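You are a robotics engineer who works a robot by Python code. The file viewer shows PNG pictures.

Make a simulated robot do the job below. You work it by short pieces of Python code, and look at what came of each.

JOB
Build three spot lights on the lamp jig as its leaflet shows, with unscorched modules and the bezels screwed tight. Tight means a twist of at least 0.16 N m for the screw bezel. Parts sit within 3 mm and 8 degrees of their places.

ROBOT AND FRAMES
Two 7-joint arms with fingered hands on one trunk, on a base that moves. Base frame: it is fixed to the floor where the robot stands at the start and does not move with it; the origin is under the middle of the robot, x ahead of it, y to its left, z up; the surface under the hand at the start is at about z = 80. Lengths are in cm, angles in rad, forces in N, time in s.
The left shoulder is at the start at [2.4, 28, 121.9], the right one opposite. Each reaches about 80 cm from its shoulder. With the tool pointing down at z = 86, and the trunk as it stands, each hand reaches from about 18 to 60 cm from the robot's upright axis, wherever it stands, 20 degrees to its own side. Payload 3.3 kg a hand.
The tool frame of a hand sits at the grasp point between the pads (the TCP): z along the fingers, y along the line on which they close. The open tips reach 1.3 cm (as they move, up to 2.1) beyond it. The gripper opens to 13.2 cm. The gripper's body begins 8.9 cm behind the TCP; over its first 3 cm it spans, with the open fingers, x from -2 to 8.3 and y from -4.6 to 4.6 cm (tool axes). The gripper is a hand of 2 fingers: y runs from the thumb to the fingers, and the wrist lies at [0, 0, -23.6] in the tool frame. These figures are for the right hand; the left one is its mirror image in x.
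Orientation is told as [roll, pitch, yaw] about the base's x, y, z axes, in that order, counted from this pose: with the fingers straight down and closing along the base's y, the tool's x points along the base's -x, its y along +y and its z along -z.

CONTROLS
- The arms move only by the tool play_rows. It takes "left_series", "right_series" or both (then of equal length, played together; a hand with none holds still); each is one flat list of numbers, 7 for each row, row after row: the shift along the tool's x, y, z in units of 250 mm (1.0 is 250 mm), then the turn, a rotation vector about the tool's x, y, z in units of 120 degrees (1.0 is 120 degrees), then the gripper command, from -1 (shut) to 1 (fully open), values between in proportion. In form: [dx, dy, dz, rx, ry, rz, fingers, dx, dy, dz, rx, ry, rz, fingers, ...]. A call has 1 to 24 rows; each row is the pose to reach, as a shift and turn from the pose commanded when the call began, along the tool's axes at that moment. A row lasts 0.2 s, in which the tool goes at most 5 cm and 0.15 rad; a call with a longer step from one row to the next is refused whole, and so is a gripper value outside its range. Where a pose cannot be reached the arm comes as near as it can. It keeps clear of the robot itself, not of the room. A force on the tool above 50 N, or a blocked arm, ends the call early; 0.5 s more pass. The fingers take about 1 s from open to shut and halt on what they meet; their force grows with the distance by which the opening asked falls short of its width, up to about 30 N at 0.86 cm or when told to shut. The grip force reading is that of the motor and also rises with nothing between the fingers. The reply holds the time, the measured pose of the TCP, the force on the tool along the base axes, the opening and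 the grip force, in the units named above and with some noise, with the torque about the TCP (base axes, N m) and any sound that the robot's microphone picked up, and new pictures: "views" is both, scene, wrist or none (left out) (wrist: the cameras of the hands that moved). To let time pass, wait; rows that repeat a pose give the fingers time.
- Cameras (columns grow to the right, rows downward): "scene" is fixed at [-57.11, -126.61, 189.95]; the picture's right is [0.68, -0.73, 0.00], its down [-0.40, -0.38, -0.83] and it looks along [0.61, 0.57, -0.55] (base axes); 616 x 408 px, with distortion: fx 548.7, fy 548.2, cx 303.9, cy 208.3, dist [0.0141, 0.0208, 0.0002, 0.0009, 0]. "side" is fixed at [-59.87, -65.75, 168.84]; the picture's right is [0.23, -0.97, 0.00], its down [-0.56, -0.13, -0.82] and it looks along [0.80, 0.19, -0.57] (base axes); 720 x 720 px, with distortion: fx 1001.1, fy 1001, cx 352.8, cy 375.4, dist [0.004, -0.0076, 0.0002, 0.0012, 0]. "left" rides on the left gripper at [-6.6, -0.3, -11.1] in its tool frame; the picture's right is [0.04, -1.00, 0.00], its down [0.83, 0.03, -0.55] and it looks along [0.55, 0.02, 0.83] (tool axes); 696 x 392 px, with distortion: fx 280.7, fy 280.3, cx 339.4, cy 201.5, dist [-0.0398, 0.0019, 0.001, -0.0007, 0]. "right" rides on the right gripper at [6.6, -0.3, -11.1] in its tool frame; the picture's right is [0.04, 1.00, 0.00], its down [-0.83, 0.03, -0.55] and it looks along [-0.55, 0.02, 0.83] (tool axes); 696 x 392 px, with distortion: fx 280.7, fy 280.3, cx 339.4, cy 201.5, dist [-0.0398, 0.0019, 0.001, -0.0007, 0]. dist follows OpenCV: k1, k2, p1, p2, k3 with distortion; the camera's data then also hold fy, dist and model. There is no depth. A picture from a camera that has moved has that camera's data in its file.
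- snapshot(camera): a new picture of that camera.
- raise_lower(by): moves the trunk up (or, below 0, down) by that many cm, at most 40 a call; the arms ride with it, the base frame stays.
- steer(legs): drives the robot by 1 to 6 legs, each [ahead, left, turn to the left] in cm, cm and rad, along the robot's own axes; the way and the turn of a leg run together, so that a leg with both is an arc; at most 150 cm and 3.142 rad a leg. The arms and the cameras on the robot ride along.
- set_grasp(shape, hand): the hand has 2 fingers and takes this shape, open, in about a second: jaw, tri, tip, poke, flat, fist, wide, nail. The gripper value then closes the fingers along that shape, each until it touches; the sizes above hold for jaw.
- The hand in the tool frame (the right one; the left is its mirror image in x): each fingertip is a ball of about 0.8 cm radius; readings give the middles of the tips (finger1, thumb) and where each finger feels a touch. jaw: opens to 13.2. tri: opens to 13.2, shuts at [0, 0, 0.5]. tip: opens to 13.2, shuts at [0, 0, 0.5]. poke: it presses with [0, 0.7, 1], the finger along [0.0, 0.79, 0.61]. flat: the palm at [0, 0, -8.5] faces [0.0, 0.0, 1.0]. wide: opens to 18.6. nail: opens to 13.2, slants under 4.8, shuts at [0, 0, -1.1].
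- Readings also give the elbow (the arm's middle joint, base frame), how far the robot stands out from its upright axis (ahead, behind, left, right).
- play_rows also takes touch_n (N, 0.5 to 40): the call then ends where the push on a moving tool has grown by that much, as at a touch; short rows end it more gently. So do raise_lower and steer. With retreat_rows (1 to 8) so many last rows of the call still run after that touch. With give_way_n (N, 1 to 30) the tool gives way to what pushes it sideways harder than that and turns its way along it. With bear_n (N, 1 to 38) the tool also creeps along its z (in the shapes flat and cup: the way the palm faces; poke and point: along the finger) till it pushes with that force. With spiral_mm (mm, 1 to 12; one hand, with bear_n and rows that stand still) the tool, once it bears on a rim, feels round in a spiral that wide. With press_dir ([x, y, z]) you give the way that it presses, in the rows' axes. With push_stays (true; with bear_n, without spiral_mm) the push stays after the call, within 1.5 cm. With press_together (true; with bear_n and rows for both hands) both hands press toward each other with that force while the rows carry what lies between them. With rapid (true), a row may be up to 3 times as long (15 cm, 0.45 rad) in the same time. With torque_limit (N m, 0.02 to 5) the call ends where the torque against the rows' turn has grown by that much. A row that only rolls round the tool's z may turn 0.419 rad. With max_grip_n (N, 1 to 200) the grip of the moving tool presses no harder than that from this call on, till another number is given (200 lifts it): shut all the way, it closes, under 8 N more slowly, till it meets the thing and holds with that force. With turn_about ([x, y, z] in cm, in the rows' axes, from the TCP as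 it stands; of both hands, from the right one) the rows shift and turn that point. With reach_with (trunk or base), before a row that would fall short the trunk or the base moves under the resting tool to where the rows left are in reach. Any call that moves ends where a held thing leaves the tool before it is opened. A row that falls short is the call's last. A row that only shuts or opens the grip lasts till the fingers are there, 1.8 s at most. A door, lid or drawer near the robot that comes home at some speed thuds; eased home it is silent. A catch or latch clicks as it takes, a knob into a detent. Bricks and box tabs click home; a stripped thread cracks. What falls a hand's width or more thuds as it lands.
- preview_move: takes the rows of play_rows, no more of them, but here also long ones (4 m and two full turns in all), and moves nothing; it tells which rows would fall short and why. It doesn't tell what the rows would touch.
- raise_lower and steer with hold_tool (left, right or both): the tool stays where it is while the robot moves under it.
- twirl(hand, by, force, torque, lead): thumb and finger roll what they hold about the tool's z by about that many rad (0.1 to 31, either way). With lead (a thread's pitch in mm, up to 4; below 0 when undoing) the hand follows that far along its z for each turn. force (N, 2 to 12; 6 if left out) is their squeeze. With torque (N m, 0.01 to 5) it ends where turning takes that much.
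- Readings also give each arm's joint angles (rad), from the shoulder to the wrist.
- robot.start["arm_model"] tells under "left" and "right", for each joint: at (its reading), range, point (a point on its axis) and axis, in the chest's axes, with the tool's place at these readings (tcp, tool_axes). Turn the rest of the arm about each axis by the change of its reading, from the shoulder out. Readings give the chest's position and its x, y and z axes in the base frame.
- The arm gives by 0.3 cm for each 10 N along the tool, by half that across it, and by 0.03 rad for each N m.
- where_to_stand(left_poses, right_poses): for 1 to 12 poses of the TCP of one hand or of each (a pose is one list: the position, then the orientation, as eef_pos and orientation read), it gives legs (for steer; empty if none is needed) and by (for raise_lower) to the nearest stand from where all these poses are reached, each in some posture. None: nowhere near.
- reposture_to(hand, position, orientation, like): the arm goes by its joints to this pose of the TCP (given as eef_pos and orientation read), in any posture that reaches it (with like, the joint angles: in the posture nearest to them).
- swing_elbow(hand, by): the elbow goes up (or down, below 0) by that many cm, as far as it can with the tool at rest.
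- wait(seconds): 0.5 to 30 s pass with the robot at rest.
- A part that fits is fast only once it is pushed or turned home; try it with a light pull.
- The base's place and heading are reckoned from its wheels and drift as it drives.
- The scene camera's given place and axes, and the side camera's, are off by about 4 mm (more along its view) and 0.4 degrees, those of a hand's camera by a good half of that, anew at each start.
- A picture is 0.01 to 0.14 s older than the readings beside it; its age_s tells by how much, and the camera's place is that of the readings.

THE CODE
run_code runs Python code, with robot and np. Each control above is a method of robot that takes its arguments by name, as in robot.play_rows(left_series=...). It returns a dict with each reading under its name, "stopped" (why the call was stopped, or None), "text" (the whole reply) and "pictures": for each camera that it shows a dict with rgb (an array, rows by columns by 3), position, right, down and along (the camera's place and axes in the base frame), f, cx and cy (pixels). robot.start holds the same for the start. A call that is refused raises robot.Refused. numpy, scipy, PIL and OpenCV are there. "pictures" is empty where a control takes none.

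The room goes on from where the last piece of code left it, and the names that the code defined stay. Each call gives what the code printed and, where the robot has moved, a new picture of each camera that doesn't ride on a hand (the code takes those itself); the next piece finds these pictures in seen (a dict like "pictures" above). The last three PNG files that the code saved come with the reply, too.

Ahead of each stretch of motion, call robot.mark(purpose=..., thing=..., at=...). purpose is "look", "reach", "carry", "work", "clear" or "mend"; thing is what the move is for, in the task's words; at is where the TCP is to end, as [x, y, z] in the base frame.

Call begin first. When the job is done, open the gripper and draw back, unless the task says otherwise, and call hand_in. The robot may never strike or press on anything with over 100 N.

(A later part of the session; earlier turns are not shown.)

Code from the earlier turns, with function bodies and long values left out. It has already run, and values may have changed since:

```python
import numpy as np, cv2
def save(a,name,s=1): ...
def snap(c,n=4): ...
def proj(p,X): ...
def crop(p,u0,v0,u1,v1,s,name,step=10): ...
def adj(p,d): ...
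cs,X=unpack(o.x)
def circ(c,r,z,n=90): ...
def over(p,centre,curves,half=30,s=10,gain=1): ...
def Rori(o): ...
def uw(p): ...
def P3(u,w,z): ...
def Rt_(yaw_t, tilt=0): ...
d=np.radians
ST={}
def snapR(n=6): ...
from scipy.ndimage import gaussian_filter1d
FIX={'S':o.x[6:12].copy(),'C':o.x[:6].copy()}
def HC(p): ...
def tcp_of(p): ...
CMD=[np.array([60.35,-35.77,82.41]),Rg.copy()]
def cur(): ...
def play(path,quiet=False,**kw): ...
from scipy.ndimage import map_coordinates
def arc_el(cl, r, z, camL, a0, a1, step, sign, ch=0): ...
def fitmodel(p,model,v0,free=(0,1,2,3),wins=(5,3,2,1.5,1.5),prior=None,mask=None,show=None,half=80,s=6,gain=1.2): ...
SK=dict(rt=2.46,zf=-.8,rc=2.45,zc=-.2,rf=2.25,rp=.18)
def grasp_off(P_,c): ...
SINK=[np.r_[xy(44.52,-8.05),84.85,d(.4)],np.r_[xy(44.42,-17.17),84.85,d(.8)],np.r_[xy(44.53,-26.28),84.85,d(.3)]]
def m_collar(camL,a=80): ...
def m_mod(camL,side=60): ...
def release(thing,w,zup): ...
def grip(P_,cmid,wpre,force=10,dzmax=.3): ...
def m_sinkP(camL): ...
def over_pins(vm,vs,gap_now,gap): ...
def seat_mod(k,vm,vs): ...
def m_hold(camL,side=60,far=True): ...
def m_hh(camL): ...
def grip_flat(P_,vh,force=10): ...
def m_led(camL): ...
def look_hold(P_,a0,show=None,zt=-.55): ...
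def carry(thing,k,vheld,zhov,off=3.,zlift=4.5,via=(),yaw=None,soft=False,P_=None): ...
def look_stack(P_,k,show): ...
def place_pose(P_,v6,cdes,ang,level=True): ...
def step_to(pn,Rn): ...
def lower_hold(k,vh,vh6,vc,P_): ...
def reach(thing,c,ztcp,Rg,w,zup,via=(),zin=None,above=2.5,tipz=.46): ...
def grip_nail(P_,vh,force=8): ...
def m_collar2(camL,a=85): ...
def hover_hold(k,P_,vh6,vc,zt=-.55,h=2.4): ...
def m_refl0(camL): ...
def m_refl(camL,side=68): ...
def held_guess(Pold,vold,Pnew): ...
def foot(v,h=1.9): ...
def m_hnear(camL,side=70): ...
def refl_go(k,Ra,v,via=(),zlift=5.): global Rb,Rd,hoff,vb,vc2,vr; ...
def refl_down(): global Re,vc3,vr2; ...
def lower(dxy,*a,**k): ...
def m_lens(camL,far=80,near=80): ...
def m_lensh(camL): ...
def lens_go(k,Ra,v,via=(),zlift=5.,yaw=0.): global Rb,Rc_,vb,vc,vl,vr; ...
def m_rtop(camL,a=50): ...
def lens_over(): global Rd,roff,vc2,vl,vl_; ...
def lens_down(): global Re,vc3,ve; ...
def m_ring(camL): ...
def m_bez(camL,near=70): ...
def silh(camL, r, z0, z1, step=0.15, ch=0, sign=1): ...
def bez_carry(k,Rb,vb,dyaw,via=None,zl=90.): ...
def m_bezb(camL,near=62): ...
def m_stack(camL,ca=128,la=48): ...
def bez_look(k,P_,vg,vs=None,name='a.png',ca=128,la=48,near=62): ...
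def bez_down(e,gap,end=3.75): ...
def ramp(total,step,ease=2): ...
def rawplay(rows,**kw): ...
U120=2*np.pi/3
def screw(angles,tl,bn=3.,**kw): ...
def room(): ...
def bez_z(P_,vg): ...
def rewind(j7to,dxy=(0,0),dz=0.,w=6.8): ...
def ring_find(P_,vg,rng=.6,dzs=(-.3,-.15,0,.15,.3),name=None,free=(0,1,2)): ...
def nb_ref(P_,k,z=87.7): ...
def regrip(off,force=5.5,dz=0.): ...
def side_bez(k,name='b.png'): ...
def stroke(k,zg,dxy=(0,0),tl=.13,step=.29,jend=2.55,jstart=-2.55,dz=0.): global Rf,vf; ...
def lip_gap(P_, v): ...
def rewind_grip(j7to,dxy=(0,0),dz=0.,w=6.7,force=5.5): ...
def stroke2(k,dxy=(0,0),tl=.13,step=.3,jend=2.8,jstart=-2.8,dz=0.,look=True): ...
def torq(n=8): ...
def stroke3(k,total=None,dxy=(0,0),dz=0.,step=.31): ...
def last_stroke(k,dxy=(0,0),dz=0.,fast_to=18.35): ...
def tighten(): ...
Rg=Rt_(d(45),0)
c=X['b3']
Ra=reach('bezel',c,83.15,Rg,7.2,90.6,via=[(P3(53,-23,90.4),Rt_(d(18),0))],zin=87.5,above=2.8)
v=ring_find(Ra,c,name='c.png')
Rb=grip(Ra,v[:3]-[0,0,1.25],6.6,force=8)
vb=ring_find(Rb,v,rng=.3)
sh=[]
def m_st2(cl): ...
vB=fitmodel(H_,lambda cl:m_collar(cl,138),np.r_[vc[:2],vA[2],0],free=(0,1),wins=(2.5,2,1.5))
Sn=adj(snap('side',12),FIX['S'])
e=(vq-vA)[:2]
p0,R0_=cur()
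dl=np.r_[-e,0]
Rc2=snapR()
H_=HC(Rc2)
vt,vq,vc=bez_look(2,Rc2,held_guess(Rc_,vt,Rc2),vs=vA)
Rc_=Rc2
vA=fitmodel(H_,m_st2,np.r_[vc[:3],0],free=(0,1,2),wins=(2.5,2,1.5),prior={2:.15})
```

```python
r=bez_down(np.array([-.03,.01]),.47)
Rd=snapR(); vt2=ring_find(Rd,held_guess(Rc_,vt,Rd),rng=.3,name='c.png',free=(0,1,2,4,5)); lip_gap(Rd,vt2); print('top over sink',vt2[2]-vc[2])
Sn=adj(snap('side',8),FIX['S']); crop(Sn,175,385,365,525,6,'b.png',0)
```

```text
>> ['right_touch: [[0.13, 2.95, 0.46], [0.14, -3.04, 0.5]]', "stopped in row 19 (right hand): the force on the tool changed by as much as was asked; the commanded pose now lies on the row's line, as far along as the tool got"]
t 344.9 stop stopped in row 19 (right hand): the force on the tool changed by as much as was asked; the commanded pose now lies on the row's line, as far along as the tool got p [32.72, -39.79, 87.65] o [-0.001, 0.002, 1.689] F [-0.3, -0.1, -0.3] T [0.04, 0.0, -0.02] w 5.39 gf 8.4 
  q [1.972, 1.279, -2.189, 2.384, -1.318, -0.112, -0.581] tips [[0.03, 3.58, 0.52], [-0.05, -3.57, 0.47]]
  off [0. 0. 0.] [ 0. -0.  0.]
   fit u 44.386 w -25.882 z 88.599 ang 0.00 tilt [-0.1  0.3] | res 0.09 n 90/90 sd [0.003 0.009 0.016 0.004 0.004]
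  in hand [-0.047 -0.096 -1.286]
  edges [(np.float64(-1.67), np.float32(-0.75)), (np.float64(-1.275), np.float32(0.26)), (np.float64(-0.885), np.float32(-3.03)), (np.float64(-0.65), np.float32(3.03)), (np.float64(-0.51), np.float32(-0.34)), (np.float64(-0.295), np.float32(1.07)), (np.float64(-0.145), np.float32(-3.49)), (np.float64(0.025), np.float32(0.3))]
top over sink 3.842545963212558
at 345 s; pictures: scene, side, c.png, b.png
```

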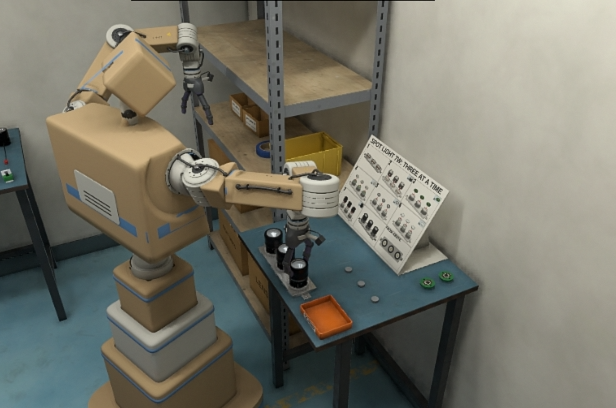

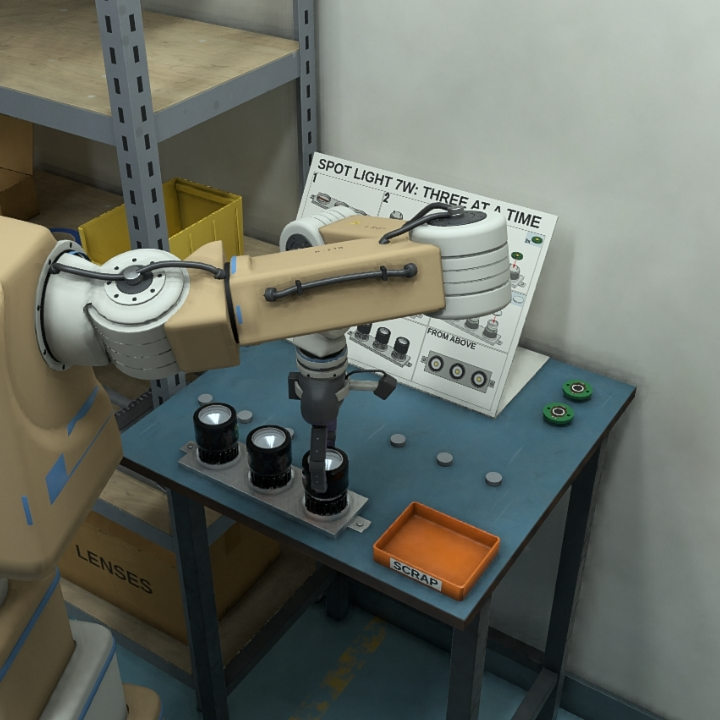

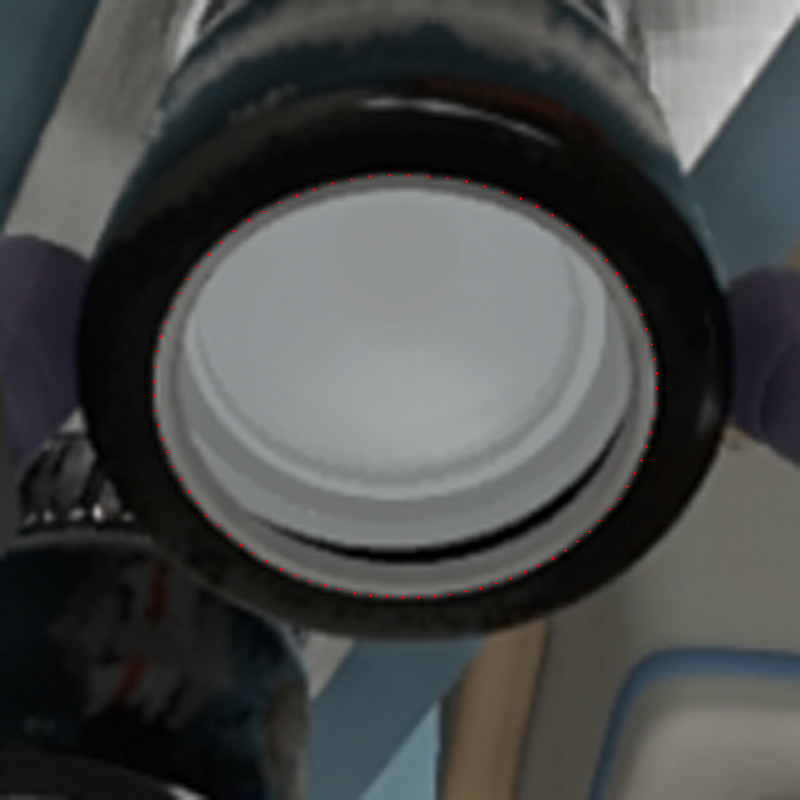

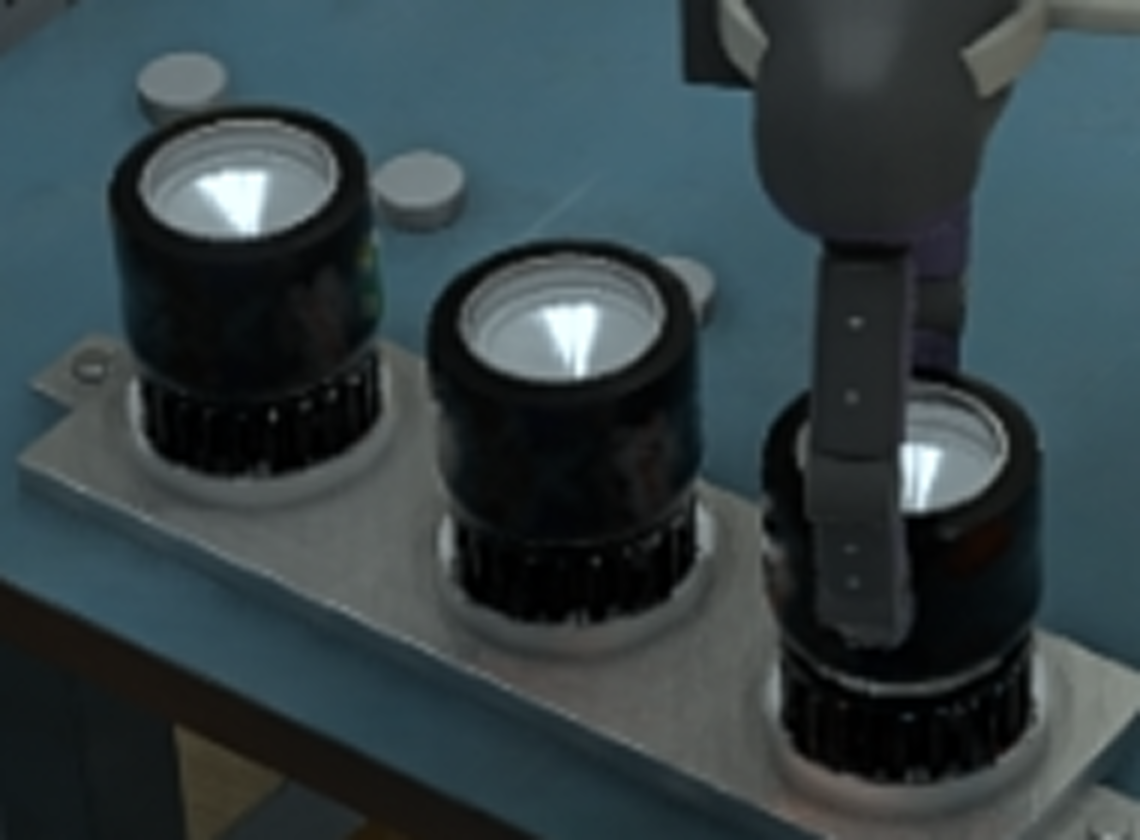

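```python
p0,R0_=cur(); robot.mark(purpose='work',thing='bezel',at=[float(p0[0]),float(p0[1]),float(p0[2]-.4)])
j0=ST['right_joint angles'][6]; a=ramp(2.75-j0,.29); dl=R0_.T@np.array([.03,-.08,0])/25
rows=[[*dl,0,0,x/U120,-1] for x in a]
t=robot.preview_move(right_series=[float(x) for row in rows for x in row])['text']; assert t.startswith('every'),t
r=rawplay(rows,bear_n=3.,torque_limit=.13); TOT=[a[-1]]; assert not r['stopped']
P_=snapR(); v_=ring_find(P_,tcp_of(P_)[0]+[0,0,.85],rng=.3,name='c.png',free=(0,1,2,4,5)); lip_gap(P_,v_); print(TOT)
F=np.array(r['right_force'][:2])
r=rewind(-2.75,dxy=np.clip(F*.045,-.1,.1),dz=.25,w=6.7)
Rf=snapR(); vf=ring_find(Rf,np.r_[SINK[2][:2],88.45],name='a.png',free=(0,1,2,4,5)); lip_gap(Rf,vf); side_bez(2);
```

```text
>> ['right_touch: [[0.11, 2.92, 0.46], [0.06, -3.03, 0.43]]', "right joints allow a turn about the tool's z of: [0.175, -5.585]"]
t 347.9 stop None p [32.74, -39.88, 87.46] o [-0.003, -0.001, -1.641] F [1.1, -1.6, 2.5] T [-0.03, -0.01, 0.04] w 5.4 gf 7.0 
  q [1.791, 1.307, -1.97, 2.374, -1.389, -0.112, 2.737] tips [[0.03, 3.58, 0.52], [-0.05, -3.57, 0.47]]
   fit u 44.400 w -26.137 z 88.463 ang 0.00 tilt [-0.  -0.2] | res 0.09 n 90/90 sd [0.003 0.009 0.016 0.004 0.004]
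  in hand [-0.069 -0.098 -1.331]
  edges [(np.float64(-1.61), np.float32(0.52)), (np.float64(-1.395), np.float32(-0.97)), (np.float64(-1.005), np.float32(0.33)), (np.float64(-0.635), np.float32(-1.9)), (np.float64(-0.295), np.float32(3.38)), (np.float64(-0.145), np.float32(-5.29)), (np.float64(0.02), np.float32(0.34))]
[np.float64(3.331)]
  >> ["right joints allow a turn about the tool's z of: [5.76, -0.175]"]
t 352.4 stop None p [32.77, -39.81, 87.84] o [-0.001, -0.002, -2.438] F [0.3, -0.2, -0.1] T [-0.01, -0.02, 0.0] w 6.72 gf 0.1 
  q [1.785, 1.307, -1.953, 2.375, -1.4, -0.106, -2.749] tips [[0.01, 4.22, 0.51], [0.01, -4.26, 0.48]]
   fit u 44.289 w -26.077 z 88.431 ang 0.00 tilt [0.3 0.1] | res 0.09 n 90/90 sd [0.008 0.007 0.017 0.004 0.004]
  in hand [-0.133 -0.22  -1.201]
  edges [(np.float64(-1.555), np.float32(-1.13)), (np.float64(-1.195), np.float32(0.17)), (np.float64(-0.775), np.float32(-2.92)), (np.float64(-0.63), np.float32(1.99)), (np.float64(-0.51), np.float32(-0.36)), (np.float64(-0.305), np.float32(2.63)), (np.float64(-0.155), np.float32(-4.48)), (np.float64(0.015), np.float32(0.43))]
at 352 s; pictures: scene, side, c.png, a.png, b.png
```

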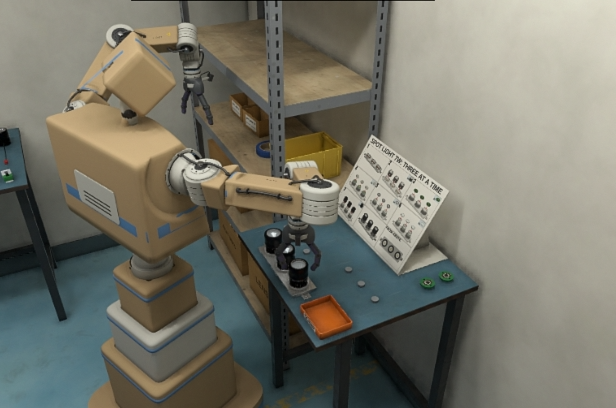

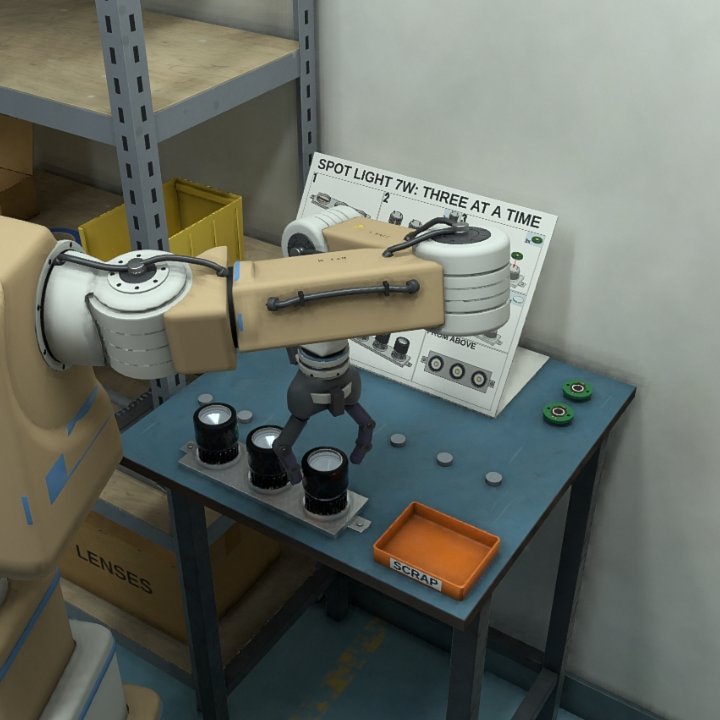

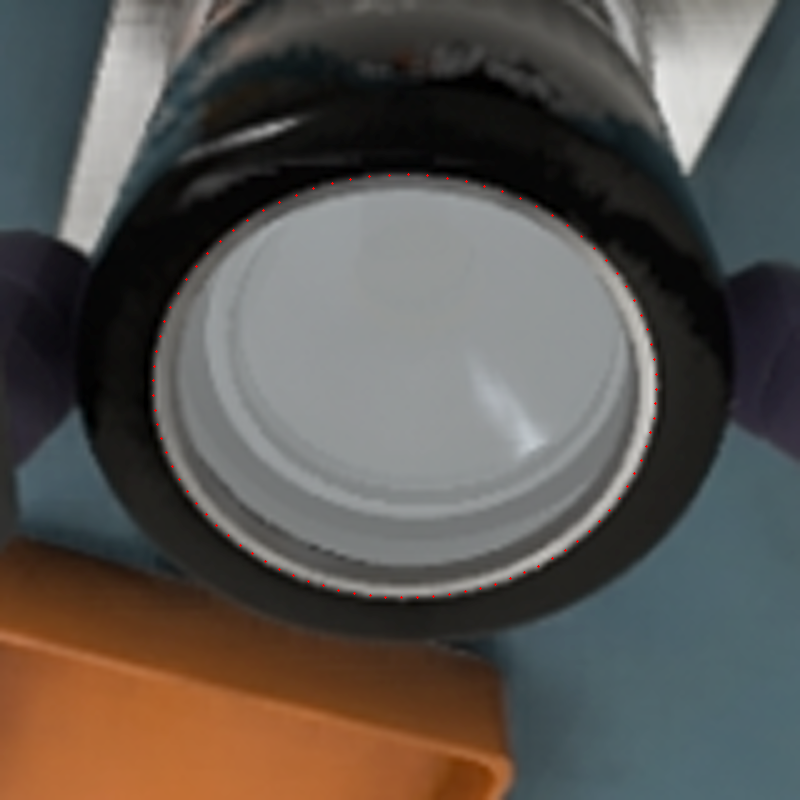

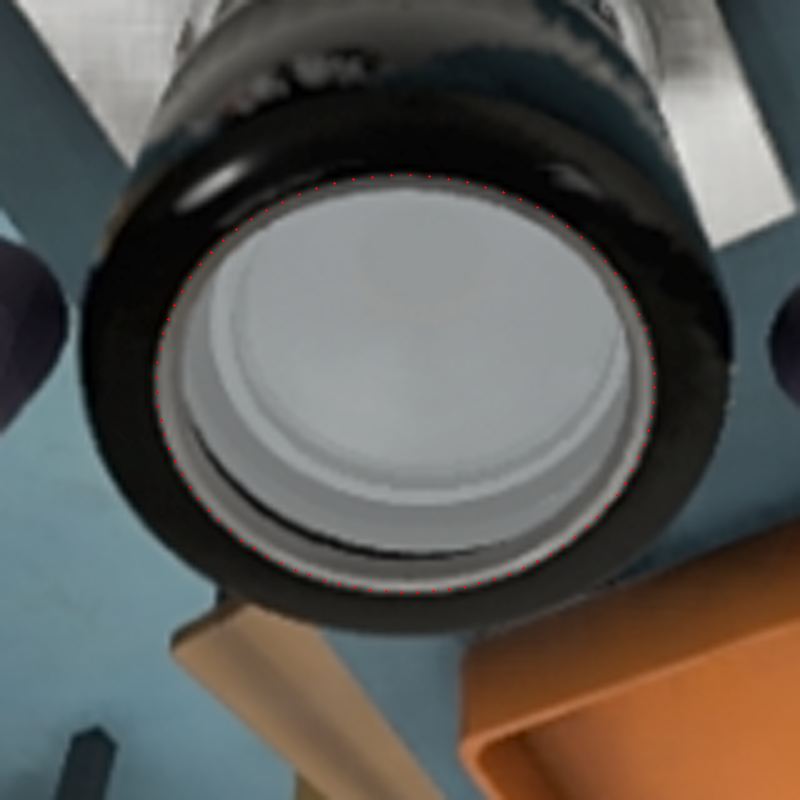

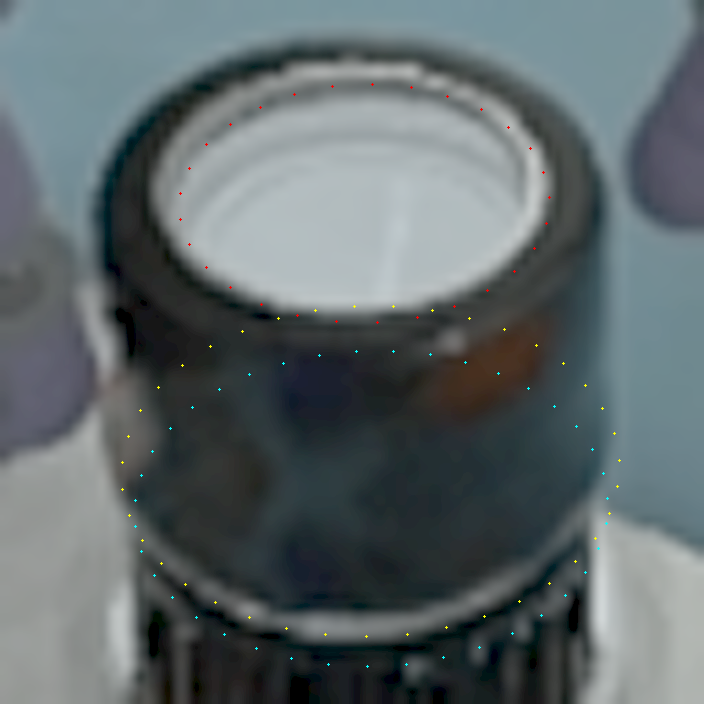

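```python
def inner_off(P_,v,r,dz,sign,rng=.35,a=100):
    H_=HC(P_); img=gaussian_filter1d(gaussian_filter1d(H_['rgb'].astype(np.float32).mean(2),.4,0),.4,1); b=np.arctan2(*(v[:2]-H_['position'][:2])[::-1]); t=b+np.radians(np.arange(-a,a+1,3.)); N=np.c_[np.cos(t),np.sin(t),0*t]
    g=np.arange(-rng,rng+.001,.01); D=np.array([[x,y,dz] for x in g for y in g])
    f=lambda rr:map_coordinates(img,proj(H_,(v[:3]+D)[:,None,:]+rr*N[None])[...,::-1].transpose(2,0,1),order=1)
    s=(f(r-.04)-f(r+.04)) if sign else (f(r-.07)+f(r+.07)-2*f(r))
    sc=np.clip(s,-6,6).sum(1); o=D[sc.argmax()]; return o
sh=[]
for nm,P2,v2,dzl in (('Rd',Rd,vt2,-.80),('end1',P_,v_,-.72),('open',Rf,vf,-.72)):
    o1=inner_off(P2,v2,1.95,dzl-.39,1,a=70); o2=inner_off(P2,v2,1.8,dzl-.55,0,a=100)
    print(nm,'reflector uw',uw(o1).round(2),'lens uw',uw(o2).round(2))
    sh.append(over(HC(P2),v2[:3],[circ(v2[:3]+o1,1.95,v2[2]+o1[2]),circ(v2[:3]+o2,1.8,v2[2]+o2[2])],55,5,1.))
save(np.hstack(sh),'a.png')
```

```text
Rd reflector uw [0.04 0.03] lens uw [0.16 0.07]
end1 reflector uw [ 0.11 -0.14] lens uw [ 0.24 -0.13]
open reflector uw [ 0.04 -0.09] lens uw [ 0.13 -0.13]
at 352 s; pictures: a.png
```

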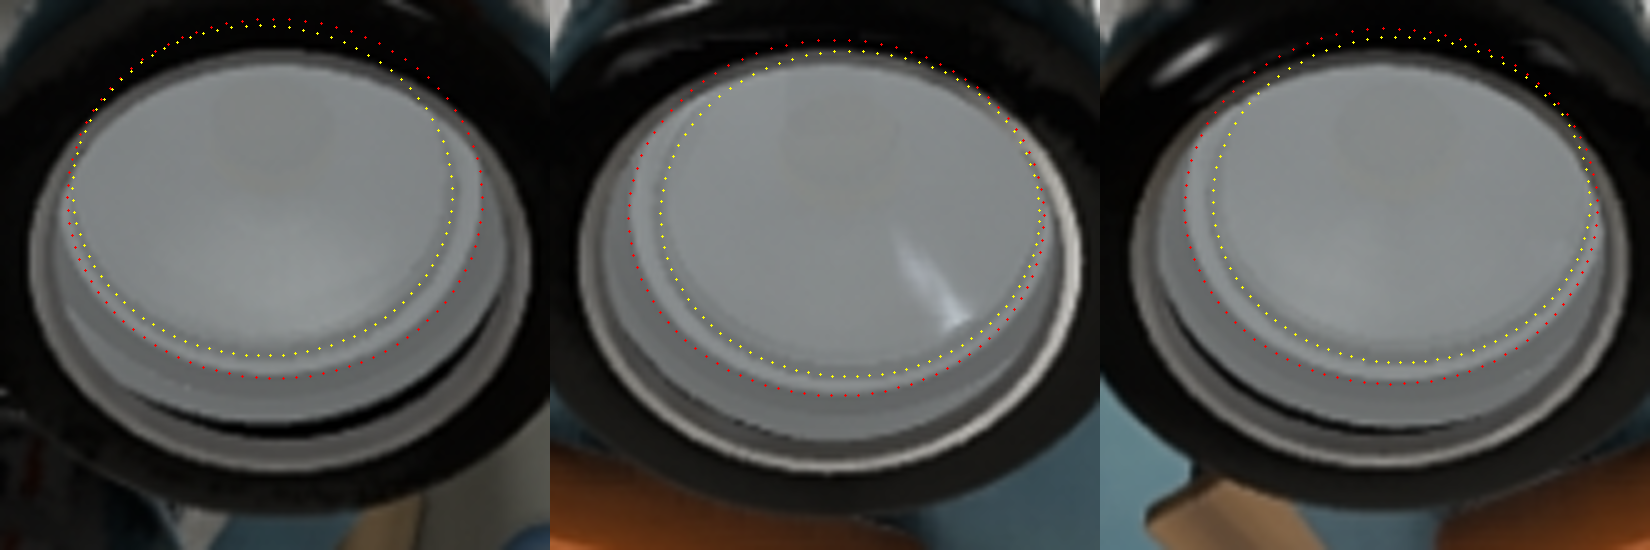

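```python
r=regrip(grasp_off(Rf,vf[:3]))
j0=ST['right_joint angles'][6]; a=ramp(2.75-j0,.31); r=screw(a,.13); TOT[0]+=a[-1]; assert not r['stopped']
P_=snapR(); v_=ring_find(P_,tcp_of(P_)[0]+[0,0,.8],rng=.3,free=(0,1,2,4,5)); lip_gap(P_,v_); side_bez(2,'a.png'); print(TOT)
F=np.array(r['right_force'][:2]); r=stroke3(2,dxy=np.clip(F*.04,-.1,.1),dz=.15)
```

```text
>> ['right_touch: [[0.12, 2.9, 0.47], [0.08, -2.9, 0.6]]', "right joints allow a turn about the tool's z of: [5.76, -0.175]"]
t 354.0 stop None p [32.51, -40.08, 87.71] o [-0.003, -0.001, -2.442] F [-0.1, -0.9, -0.7] T [0.02, -0.01, -0.01] w 5.42 gf 5.8 
  q [1.785, 1.316, -1.953, 2.384, -1.401, -0.106, -2.744] tips [[0.03, 3.5, 0.45], [0.05, -3.48, 0.49]]
  >> ['right_touch: [[0.09, 2.96, 0.55], [0.13, -2.92, 0.51]]', "right joints allow a turn about the tool's z of: [0.175, -5.585]"]
t 358.4 stop None p [32.62, -39.8, 87.61] o [-0.001, 0.0, -1.648] F [-0.4, 0.0, 2.7] T [-0.02, 0.0, -0.01] w 5.46 gf 5.7 
  q [1.531, 1.33, -1.656, 2.382, -1.48, -0.119, 2.744] tips [[0.03, 3.5, 0.45], [0.05, -3.48, 0.49]]
   fit u 44.243 w -26.109 z 88.402 ang 0.00 tilt [-2.  -1.2] | res 0.09 n 90/90 sd [0.003 0.009 0.016 0.005 0.005]
  in hand [ 0.114 -0.053 -1.24 ]
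  edges [(np.float64(-1.615), np.float32(-0.3)), (np.float64(-1.365), np.float32(0.59)), (np.float64(-1.145), np.float32(-0.98)), (np.float64(-0.745), np.float32(0.38)), (np.float64(-0.555), np.float32(-2.11)), (np.float64(-0.38), np.float32(-0.12)), (np.float64(-0.235), np.float32(3.43)), (np.float64(-0.065), np.float32(-4.76))]
[np.float64(8.825)]
  >> ['right_touch: [[0.09, 2.88, 0.47], [-0.1, -2.9, 0.55]]', "right joints allow a turn about the tool's z of: [5.76, -0.175]"]
t 363.8 stop None p [32.58, -39.82, 87.64] o [-0.003, 0.003, -2.439] F [0.0, -0.8, 0.2] T [0.04, 0.01, -0.02] w 5.4 gf 5.5 
  q [1.819, 1.316, -2.0, 2.384, -1.382, -0.115, -2.751] tips [[0.03, 3.5, 0.45], [0.05, -3.48, 0.49]]
   fit u 44.077 w -26.284 z 88.289 ang 0.00 tilt [ 1.7 -1.9] | res 0.12 n 66/90 sd [0.012 0.01  0.024 0.006 0.005]
  in hand [-0.079 -0.081 -1.072]
  edges [(np.float64(-1.525), np.float32(-1.06)), (np.float64(-1.135), np.float32(0.15)), (np.float64(-0.755), np.float32(-1.52)), (np.float64(-0.395), np.float32(2.92)), (np.float64(-0.23), np.float32(-4.62)), (np.float64(-0.06), np.float32(0.47))]
  >> ['right_touch: [[0.05, 2.9, 0.56], [-0.03, -2.88, 0.43]]', "right joints allow a turn about the tool's z of: [0.175, -5.76]"]
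t 368.1 stop None p [32.56, -39.88, 87.56] o [0.005, 0.004, -1.654] F [0.7, -1.5, 1.4] T [0.0, -0.13, 0.04] w 5.35 gf 5.5 
  q [1.548, 1.335, -1.682, 2.386, -1.466, -0.124, 2.747] tips [[0.03, 3.5, 0.45], [0.05, -3.48, 0.49]]
   fit u 44.156 w -26.198 z 88.287 ang 0.00 tilt [-1.9 -1. ] | res 0.09 n 90/90 sd [0.003 0.009 0.016 0.005 0.005]
  in hand [ 0.051 -0.026 -1.195]
  edges [(np.float64(-1.485), np.float32(-0.39)), (np.float64(-1.25), np.float32(0.48)), (np.float64(-1.04), np.float32(-0.99)), (np.float64(-0.685), np.float32(0.43)), (np.float64(-0.56), np.float32(-2.12)), (np.float64(-0.235), np.float32(3.47)), (np.float64(-0.075), np.float32(-4.95)), (np.float64(0.075), np.float32(0.22))]
[np.float64(14.325999999999999)]
at 368 s; pictures: scene, side, a.png, c.png, b.png
```

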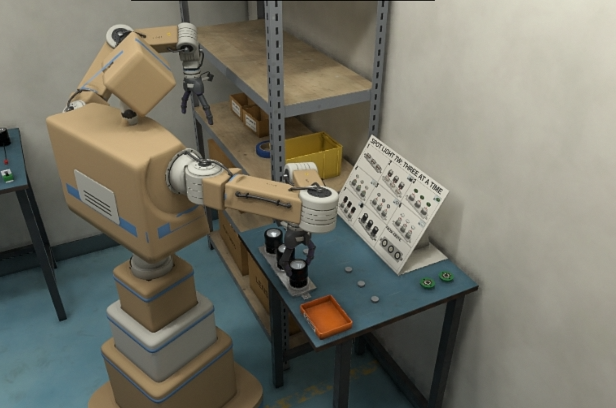

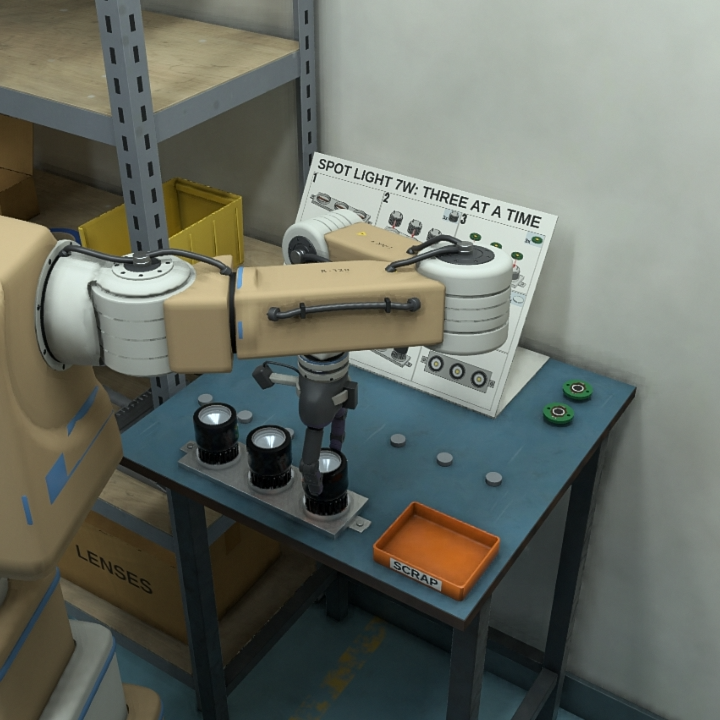

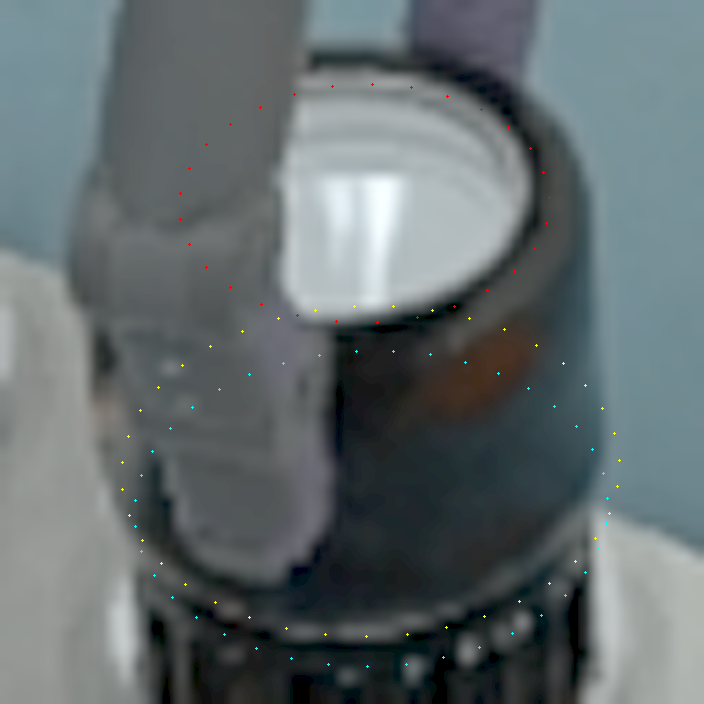

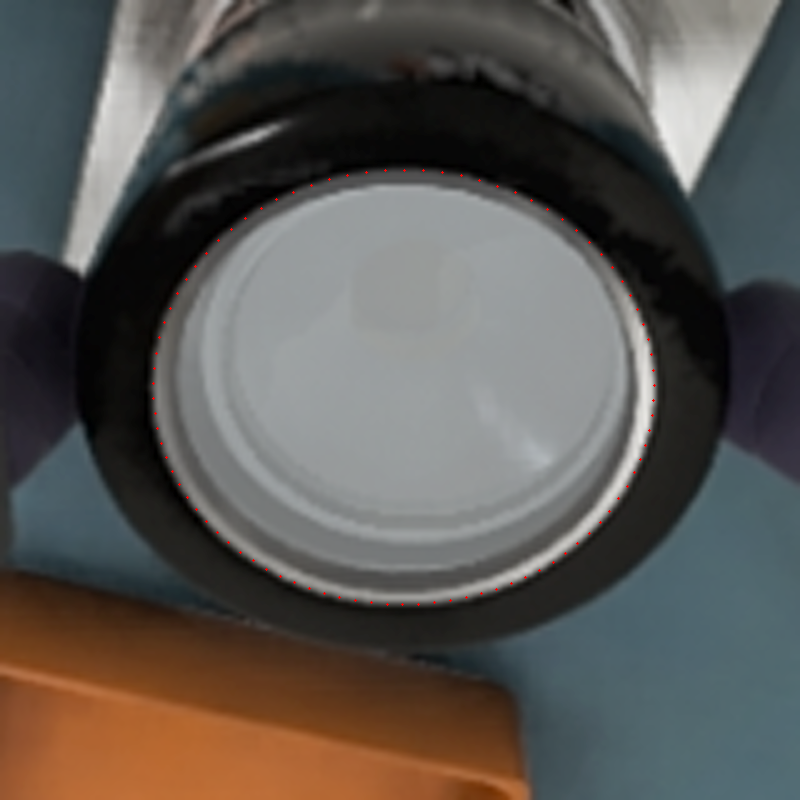

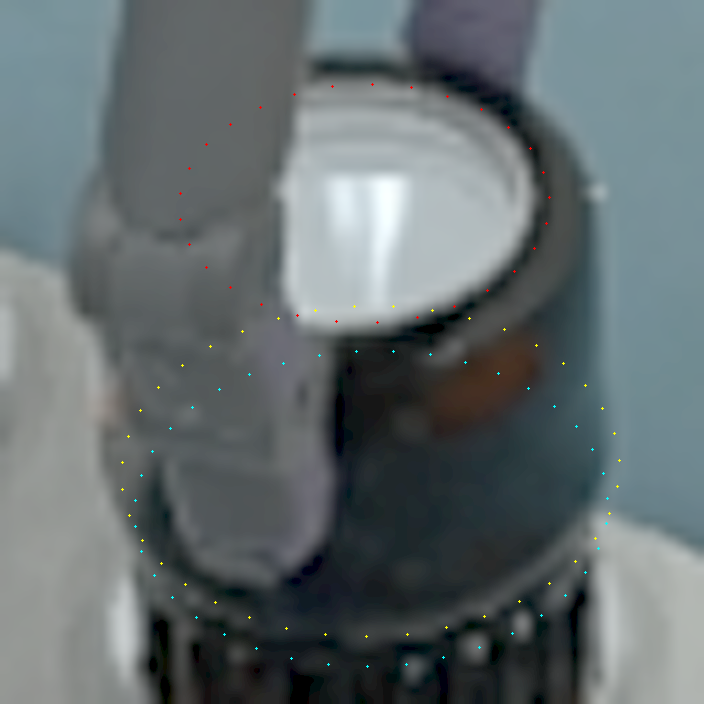

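```python
r=rewind(-2.75,dxy=(.07,-.12),dz=0.,w=6.7)
Rf=snapR(); vf=ring_find(Rf,np.r_[SINK[2][:2],88.2],name='a.png',free=(0,1,2,4,5)); lip_gap(Rf,vf)
off=grasp_off(Rf,vf[:3]); assert -1.7<off[2]<-.7 and abs(vf[4:]).max()<.035
r=regrip(off); assert 5.1<r['right_grip_width']<5.7
j0=ST['right_joint angles'][6]
a=ramp(18.35-TOT[0],.32); a=np.r_[a,a[-1]+.07*np.arange(1,25-len(a))]
r=screw(a,.13); TOT[0]+=a[-1] if not r['stopped'] else ST['right_joint angles'][6]-j0; print('total',TOT)
P_=snapR(); v_=ring_find(P_,tcp_of(P_)[0]+[0,0,.8],rng=.3,name='c.png',free=(0,1,2,4,5)); lip_gap(P_,v_); side_bez(2);
```

```text
>> ["right joints allow a turn about the tool's z of: [5.76, -0.175]"]
t 372.6 stop None p [32.63, -39.95, 87.4] o [-0.005, -0.003, -2.438] F [0.7, 0.5, -0.1] T [0.01, 0.04, 0.0] w 6.73 gf 0.0 
  q [1.838, 1.309, -2.026, 2.375, -1.374, -0.112, -2.756] tips [[0.01, 4.15, 0.48], [-0.02, -4.2, 0.5]]
   fit u 44.331 w -26.222 z 88.126 ang 0.00 tilt [0.1 0.2] | res 0.09 n 90/90 sd [0.007 0.007 0.016 0.004 0.004]
  in hand [-0.057 -0.16  -1.172]
  edges [(np.float64(-1.54), np.float32(0.68)), (np.float64(-1.32), np.float32(-1.11)), (np.float64(-0.93), np.float32(0.19)), (np.float64(-0.78), np.float32(0.19)), (np.float64(-0.64), np.float32(-1.93)), (np.float64(-0.305), np.float32(2.66)), (np.float64(-0.145), np.float32(-4.18)), (np.float64(0.025), np.float32(0.44))]
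  >> ['right_touch: [[-0.02, 2.95, 0.47], [0.05, -2.86, 0.47]]', "right joints allow a turn about the tool's z of: [5.76, -0.175]"]
t 373.8 stop None p [32.68, -39.92, 87.39] o [-0.004, -0.002, -2.441] F [0.4, 0.5, -0.3] T [0.0, 0.02, -0.02] w 5.31 gf 5.7 
  q [1.836, 1.312, -2.028, 2.379, -1.372, -0.115, -2.754] tips [[0.06, 3.51, 0.44], [0.03, -3.58, 0.48]]
  >> ['right_touch: [[-0.03, 2.95, 0.51], [-0.01, -2.75, 0.55]]', "right joints allow a turn about the tool's z of: [1.222, -4.538]", 'stopped in row 21 (right hand): the torque grew by the amount asked; the commanded pose is now the measured one']
t 378.6 stop stopped in row 21 (right hand): the torque grew by the amount asked; the commanded pose is now the measured one p [32.54, -39.93, 87.26] o [0.004, 0.005, -0.601] F [0.4, 0.7, 0.7] T [0.02, -0.03, 0.02] w 5.36 gf 5.8 
  q [1.607, 1.333, -1.761, 2.374, -1.442, -0.122, 1.684] tips [[0.06, 3.51, 0.44], [-0.04, -3.46, 0.46]]
total [np.float64(18.764)]
   fit u 44.303 w -26.177 z 88.085 ang 0.00 tilt [-0.  -1.7] | res 0.09 n 90/90 sd [0.008 0.005 0.016 0.004 0.004]
  in hand [-0.065 -0.008 -1.332]
  edges [(np.float64(-1.32), np.float32(-0.5)), (np.float64(-1.075), np.float32(0.62)), (np.float64(-0.895), np.float32(-1.43)), (np.float64(-0.74), np.float32(0.15)), (np.float64(-0.56), np.float32(-1.41)), (np.float64(-0.24), np.float32(3.54)), (np.float64(-0.085), np.float32(-5.78)), (np.float64(0.07), np.float32(0.23))]
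at 379 s; pictures: scene, side, a.png, c.png, b.png
```

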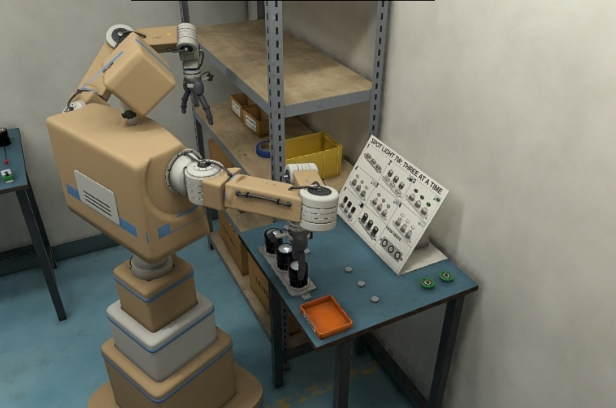

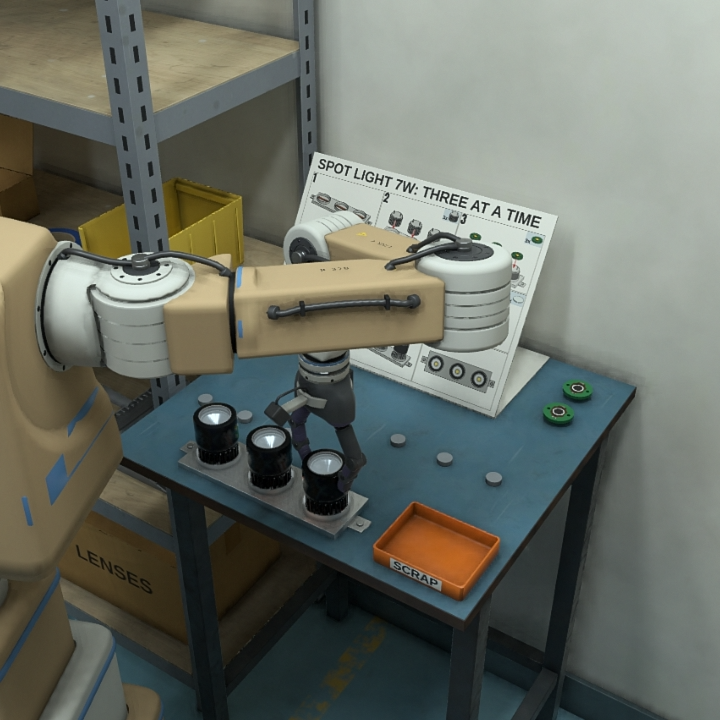

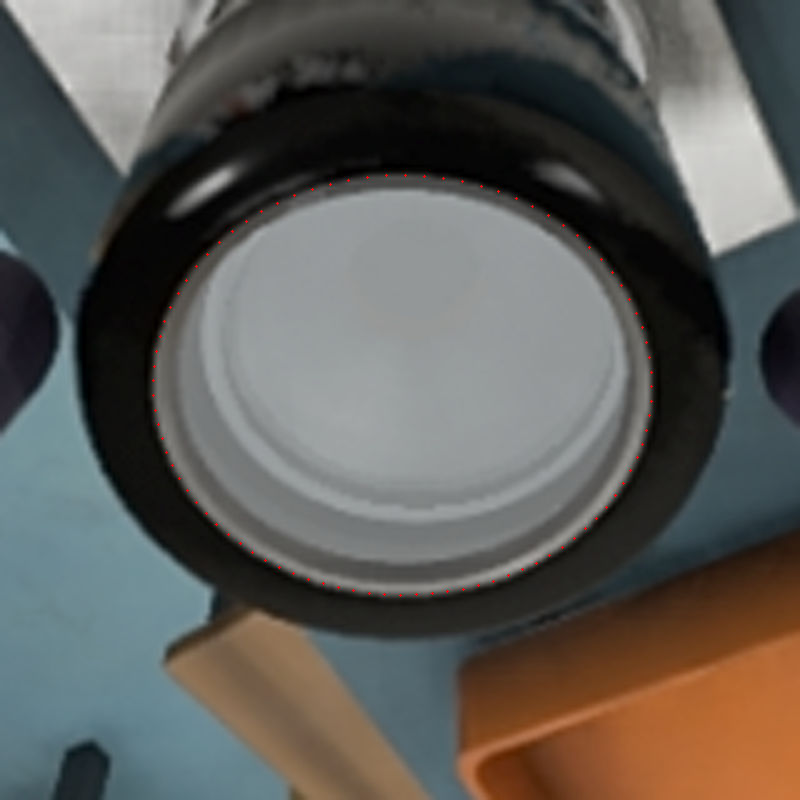

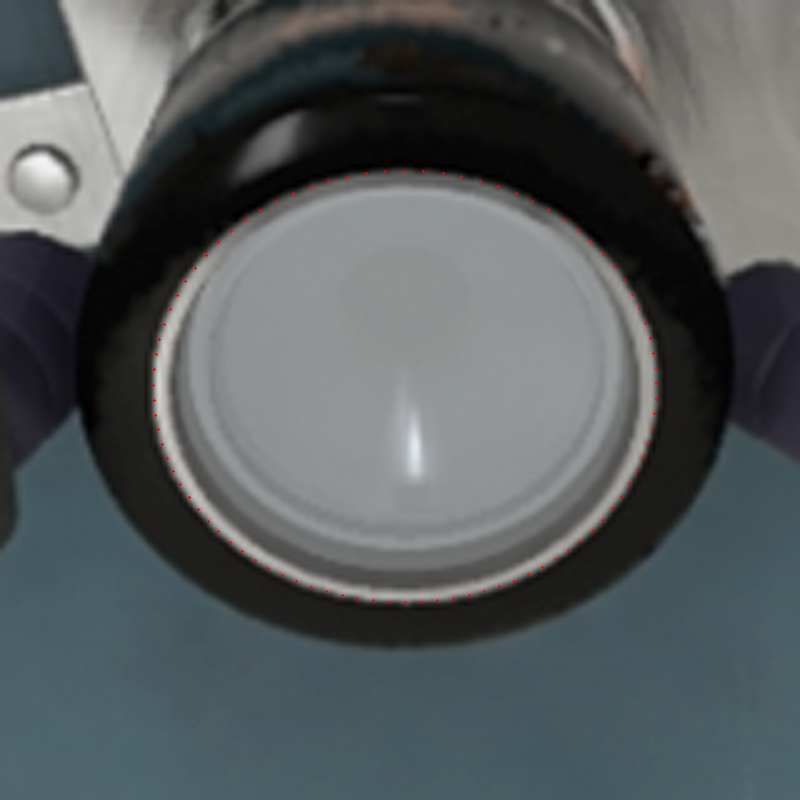

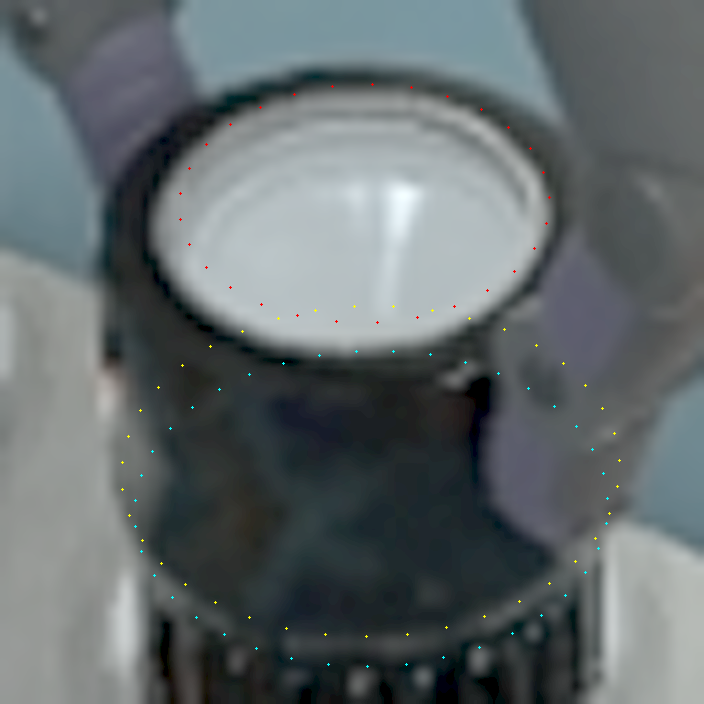

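```python
y0=ST['right_orientation'][2]; dl=CMD[1].T@np.array([.11,-.04,0])/25
r=rawplay([[*(dl*min(1,(i+1)/2)),0,0,.016*(i+1)/U120,-1] for i in range(24)],torque_limit=.23,max_grip_n=11)
print('turned',y0-r['right_orientation'][2])
P_=snapR(); v_=ring_find(P_,tcp_of(P_)[0]+[0,0,.85],rng=.3,name='c.png',free=(0,1,2,4,5)); lip_gap(P_,v_)
```

```text
>> ['right_touch: [[0.07, 2.97, 0.57], [0.01, -2.75, 0.38]]', "right joints allow a turn about the tool's z of: [1.047, -4.887]", 'stopped in row 15 (right hand): the torque grew by the amount asked; the commanded pose is now the measured one']
t 384.4 stop stopped in row 15 (right hand): the torque grew by the amount asked; the commanded pose is now the measured one p [32.74, -39.99, 87.22] o [0.003, 0.007, -0.802] F [0.3, 0.5, -0.8] T [0.01, 0.01, 0.16] w 5.27 gf 11.4 
  q [1.765, 1.321, -1.951, 2.363, -1.384, -0.117, 1.871] tips [[0.06, 3.51, 0.44], [-0.03, -3.41, 0.38]]
turned 0.20100000000000007
   fit u 44.538 w -26.157 z 88.120 ang 0.00 tilt [-0.2  0.4] | res 0.08 n 90/90 sd [0.007 0.007 0.016 0.004 0.004]
  in hand [-0.079  0.007 -1.304]
  edges [(np.float64(-1.5), np.float32(-0.5)), (np.float64(-1.445), np.float32(-0.5)), (np.float64(-1.175), np.float32(0.67)), (np.float64(-1.005), np.float32(-1.44)), (np.float64(-0.64), np.float32(-1.46)), (np.float64(-0.31), np.float32(3.71)), (np.float64(-0.16), np.float32(-5.92)), (np.float64(0.005), np.float32(0.29))]
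at 384 s; pictures: scene, side, c.png
```

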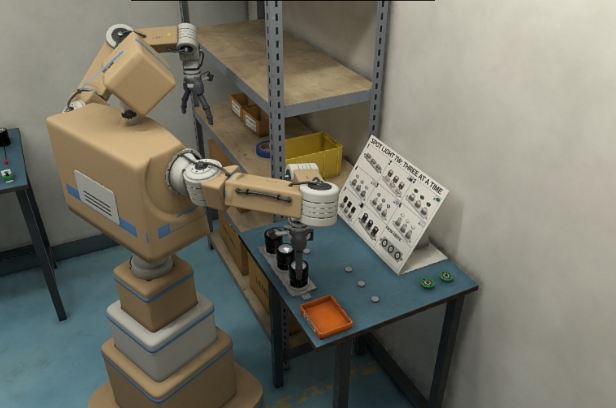

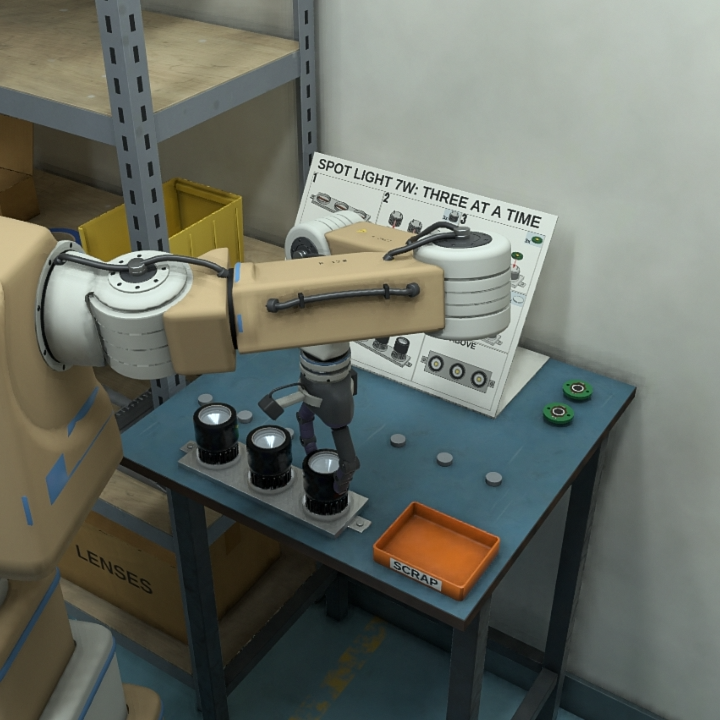

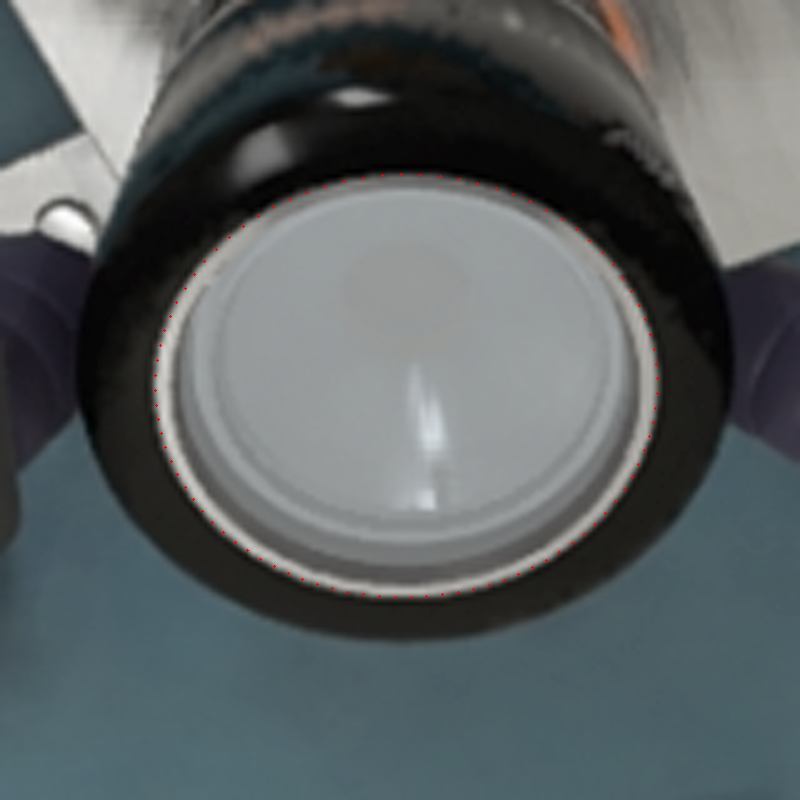

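```python
y0=ST['right_orientation'][2]
r=rawplay([[0,0,0,0,0,a/U120,-1] for a in (.014,.028,.028)])
print('turned',y0-r['right_orientation'][2])
```

```text
>> ['right_touch: [[0.02, 3.01, 0.57], [0.0, -2.83, 0.37]]', "right joints allow a turn about the tool's z of: [1.047, -4.887]"]
t 385.0 stop None p [32.66, -39.93, 87.2] o [0.004, 0.01, -0.822] F [0.0, -0.8, 0.2] T [-0.02, -0.04, 0.26] w 5.27 gf 10.5 
  q [1.763, 1.323, -1.948, 2.367, -1.384, -0.117, 1.895] tips [[0.06, 3.51, 0.44], [-0.03, -3.41, 0.38]]
turned 0.019999999999999907
at 385 s; pictures: scene, side
```

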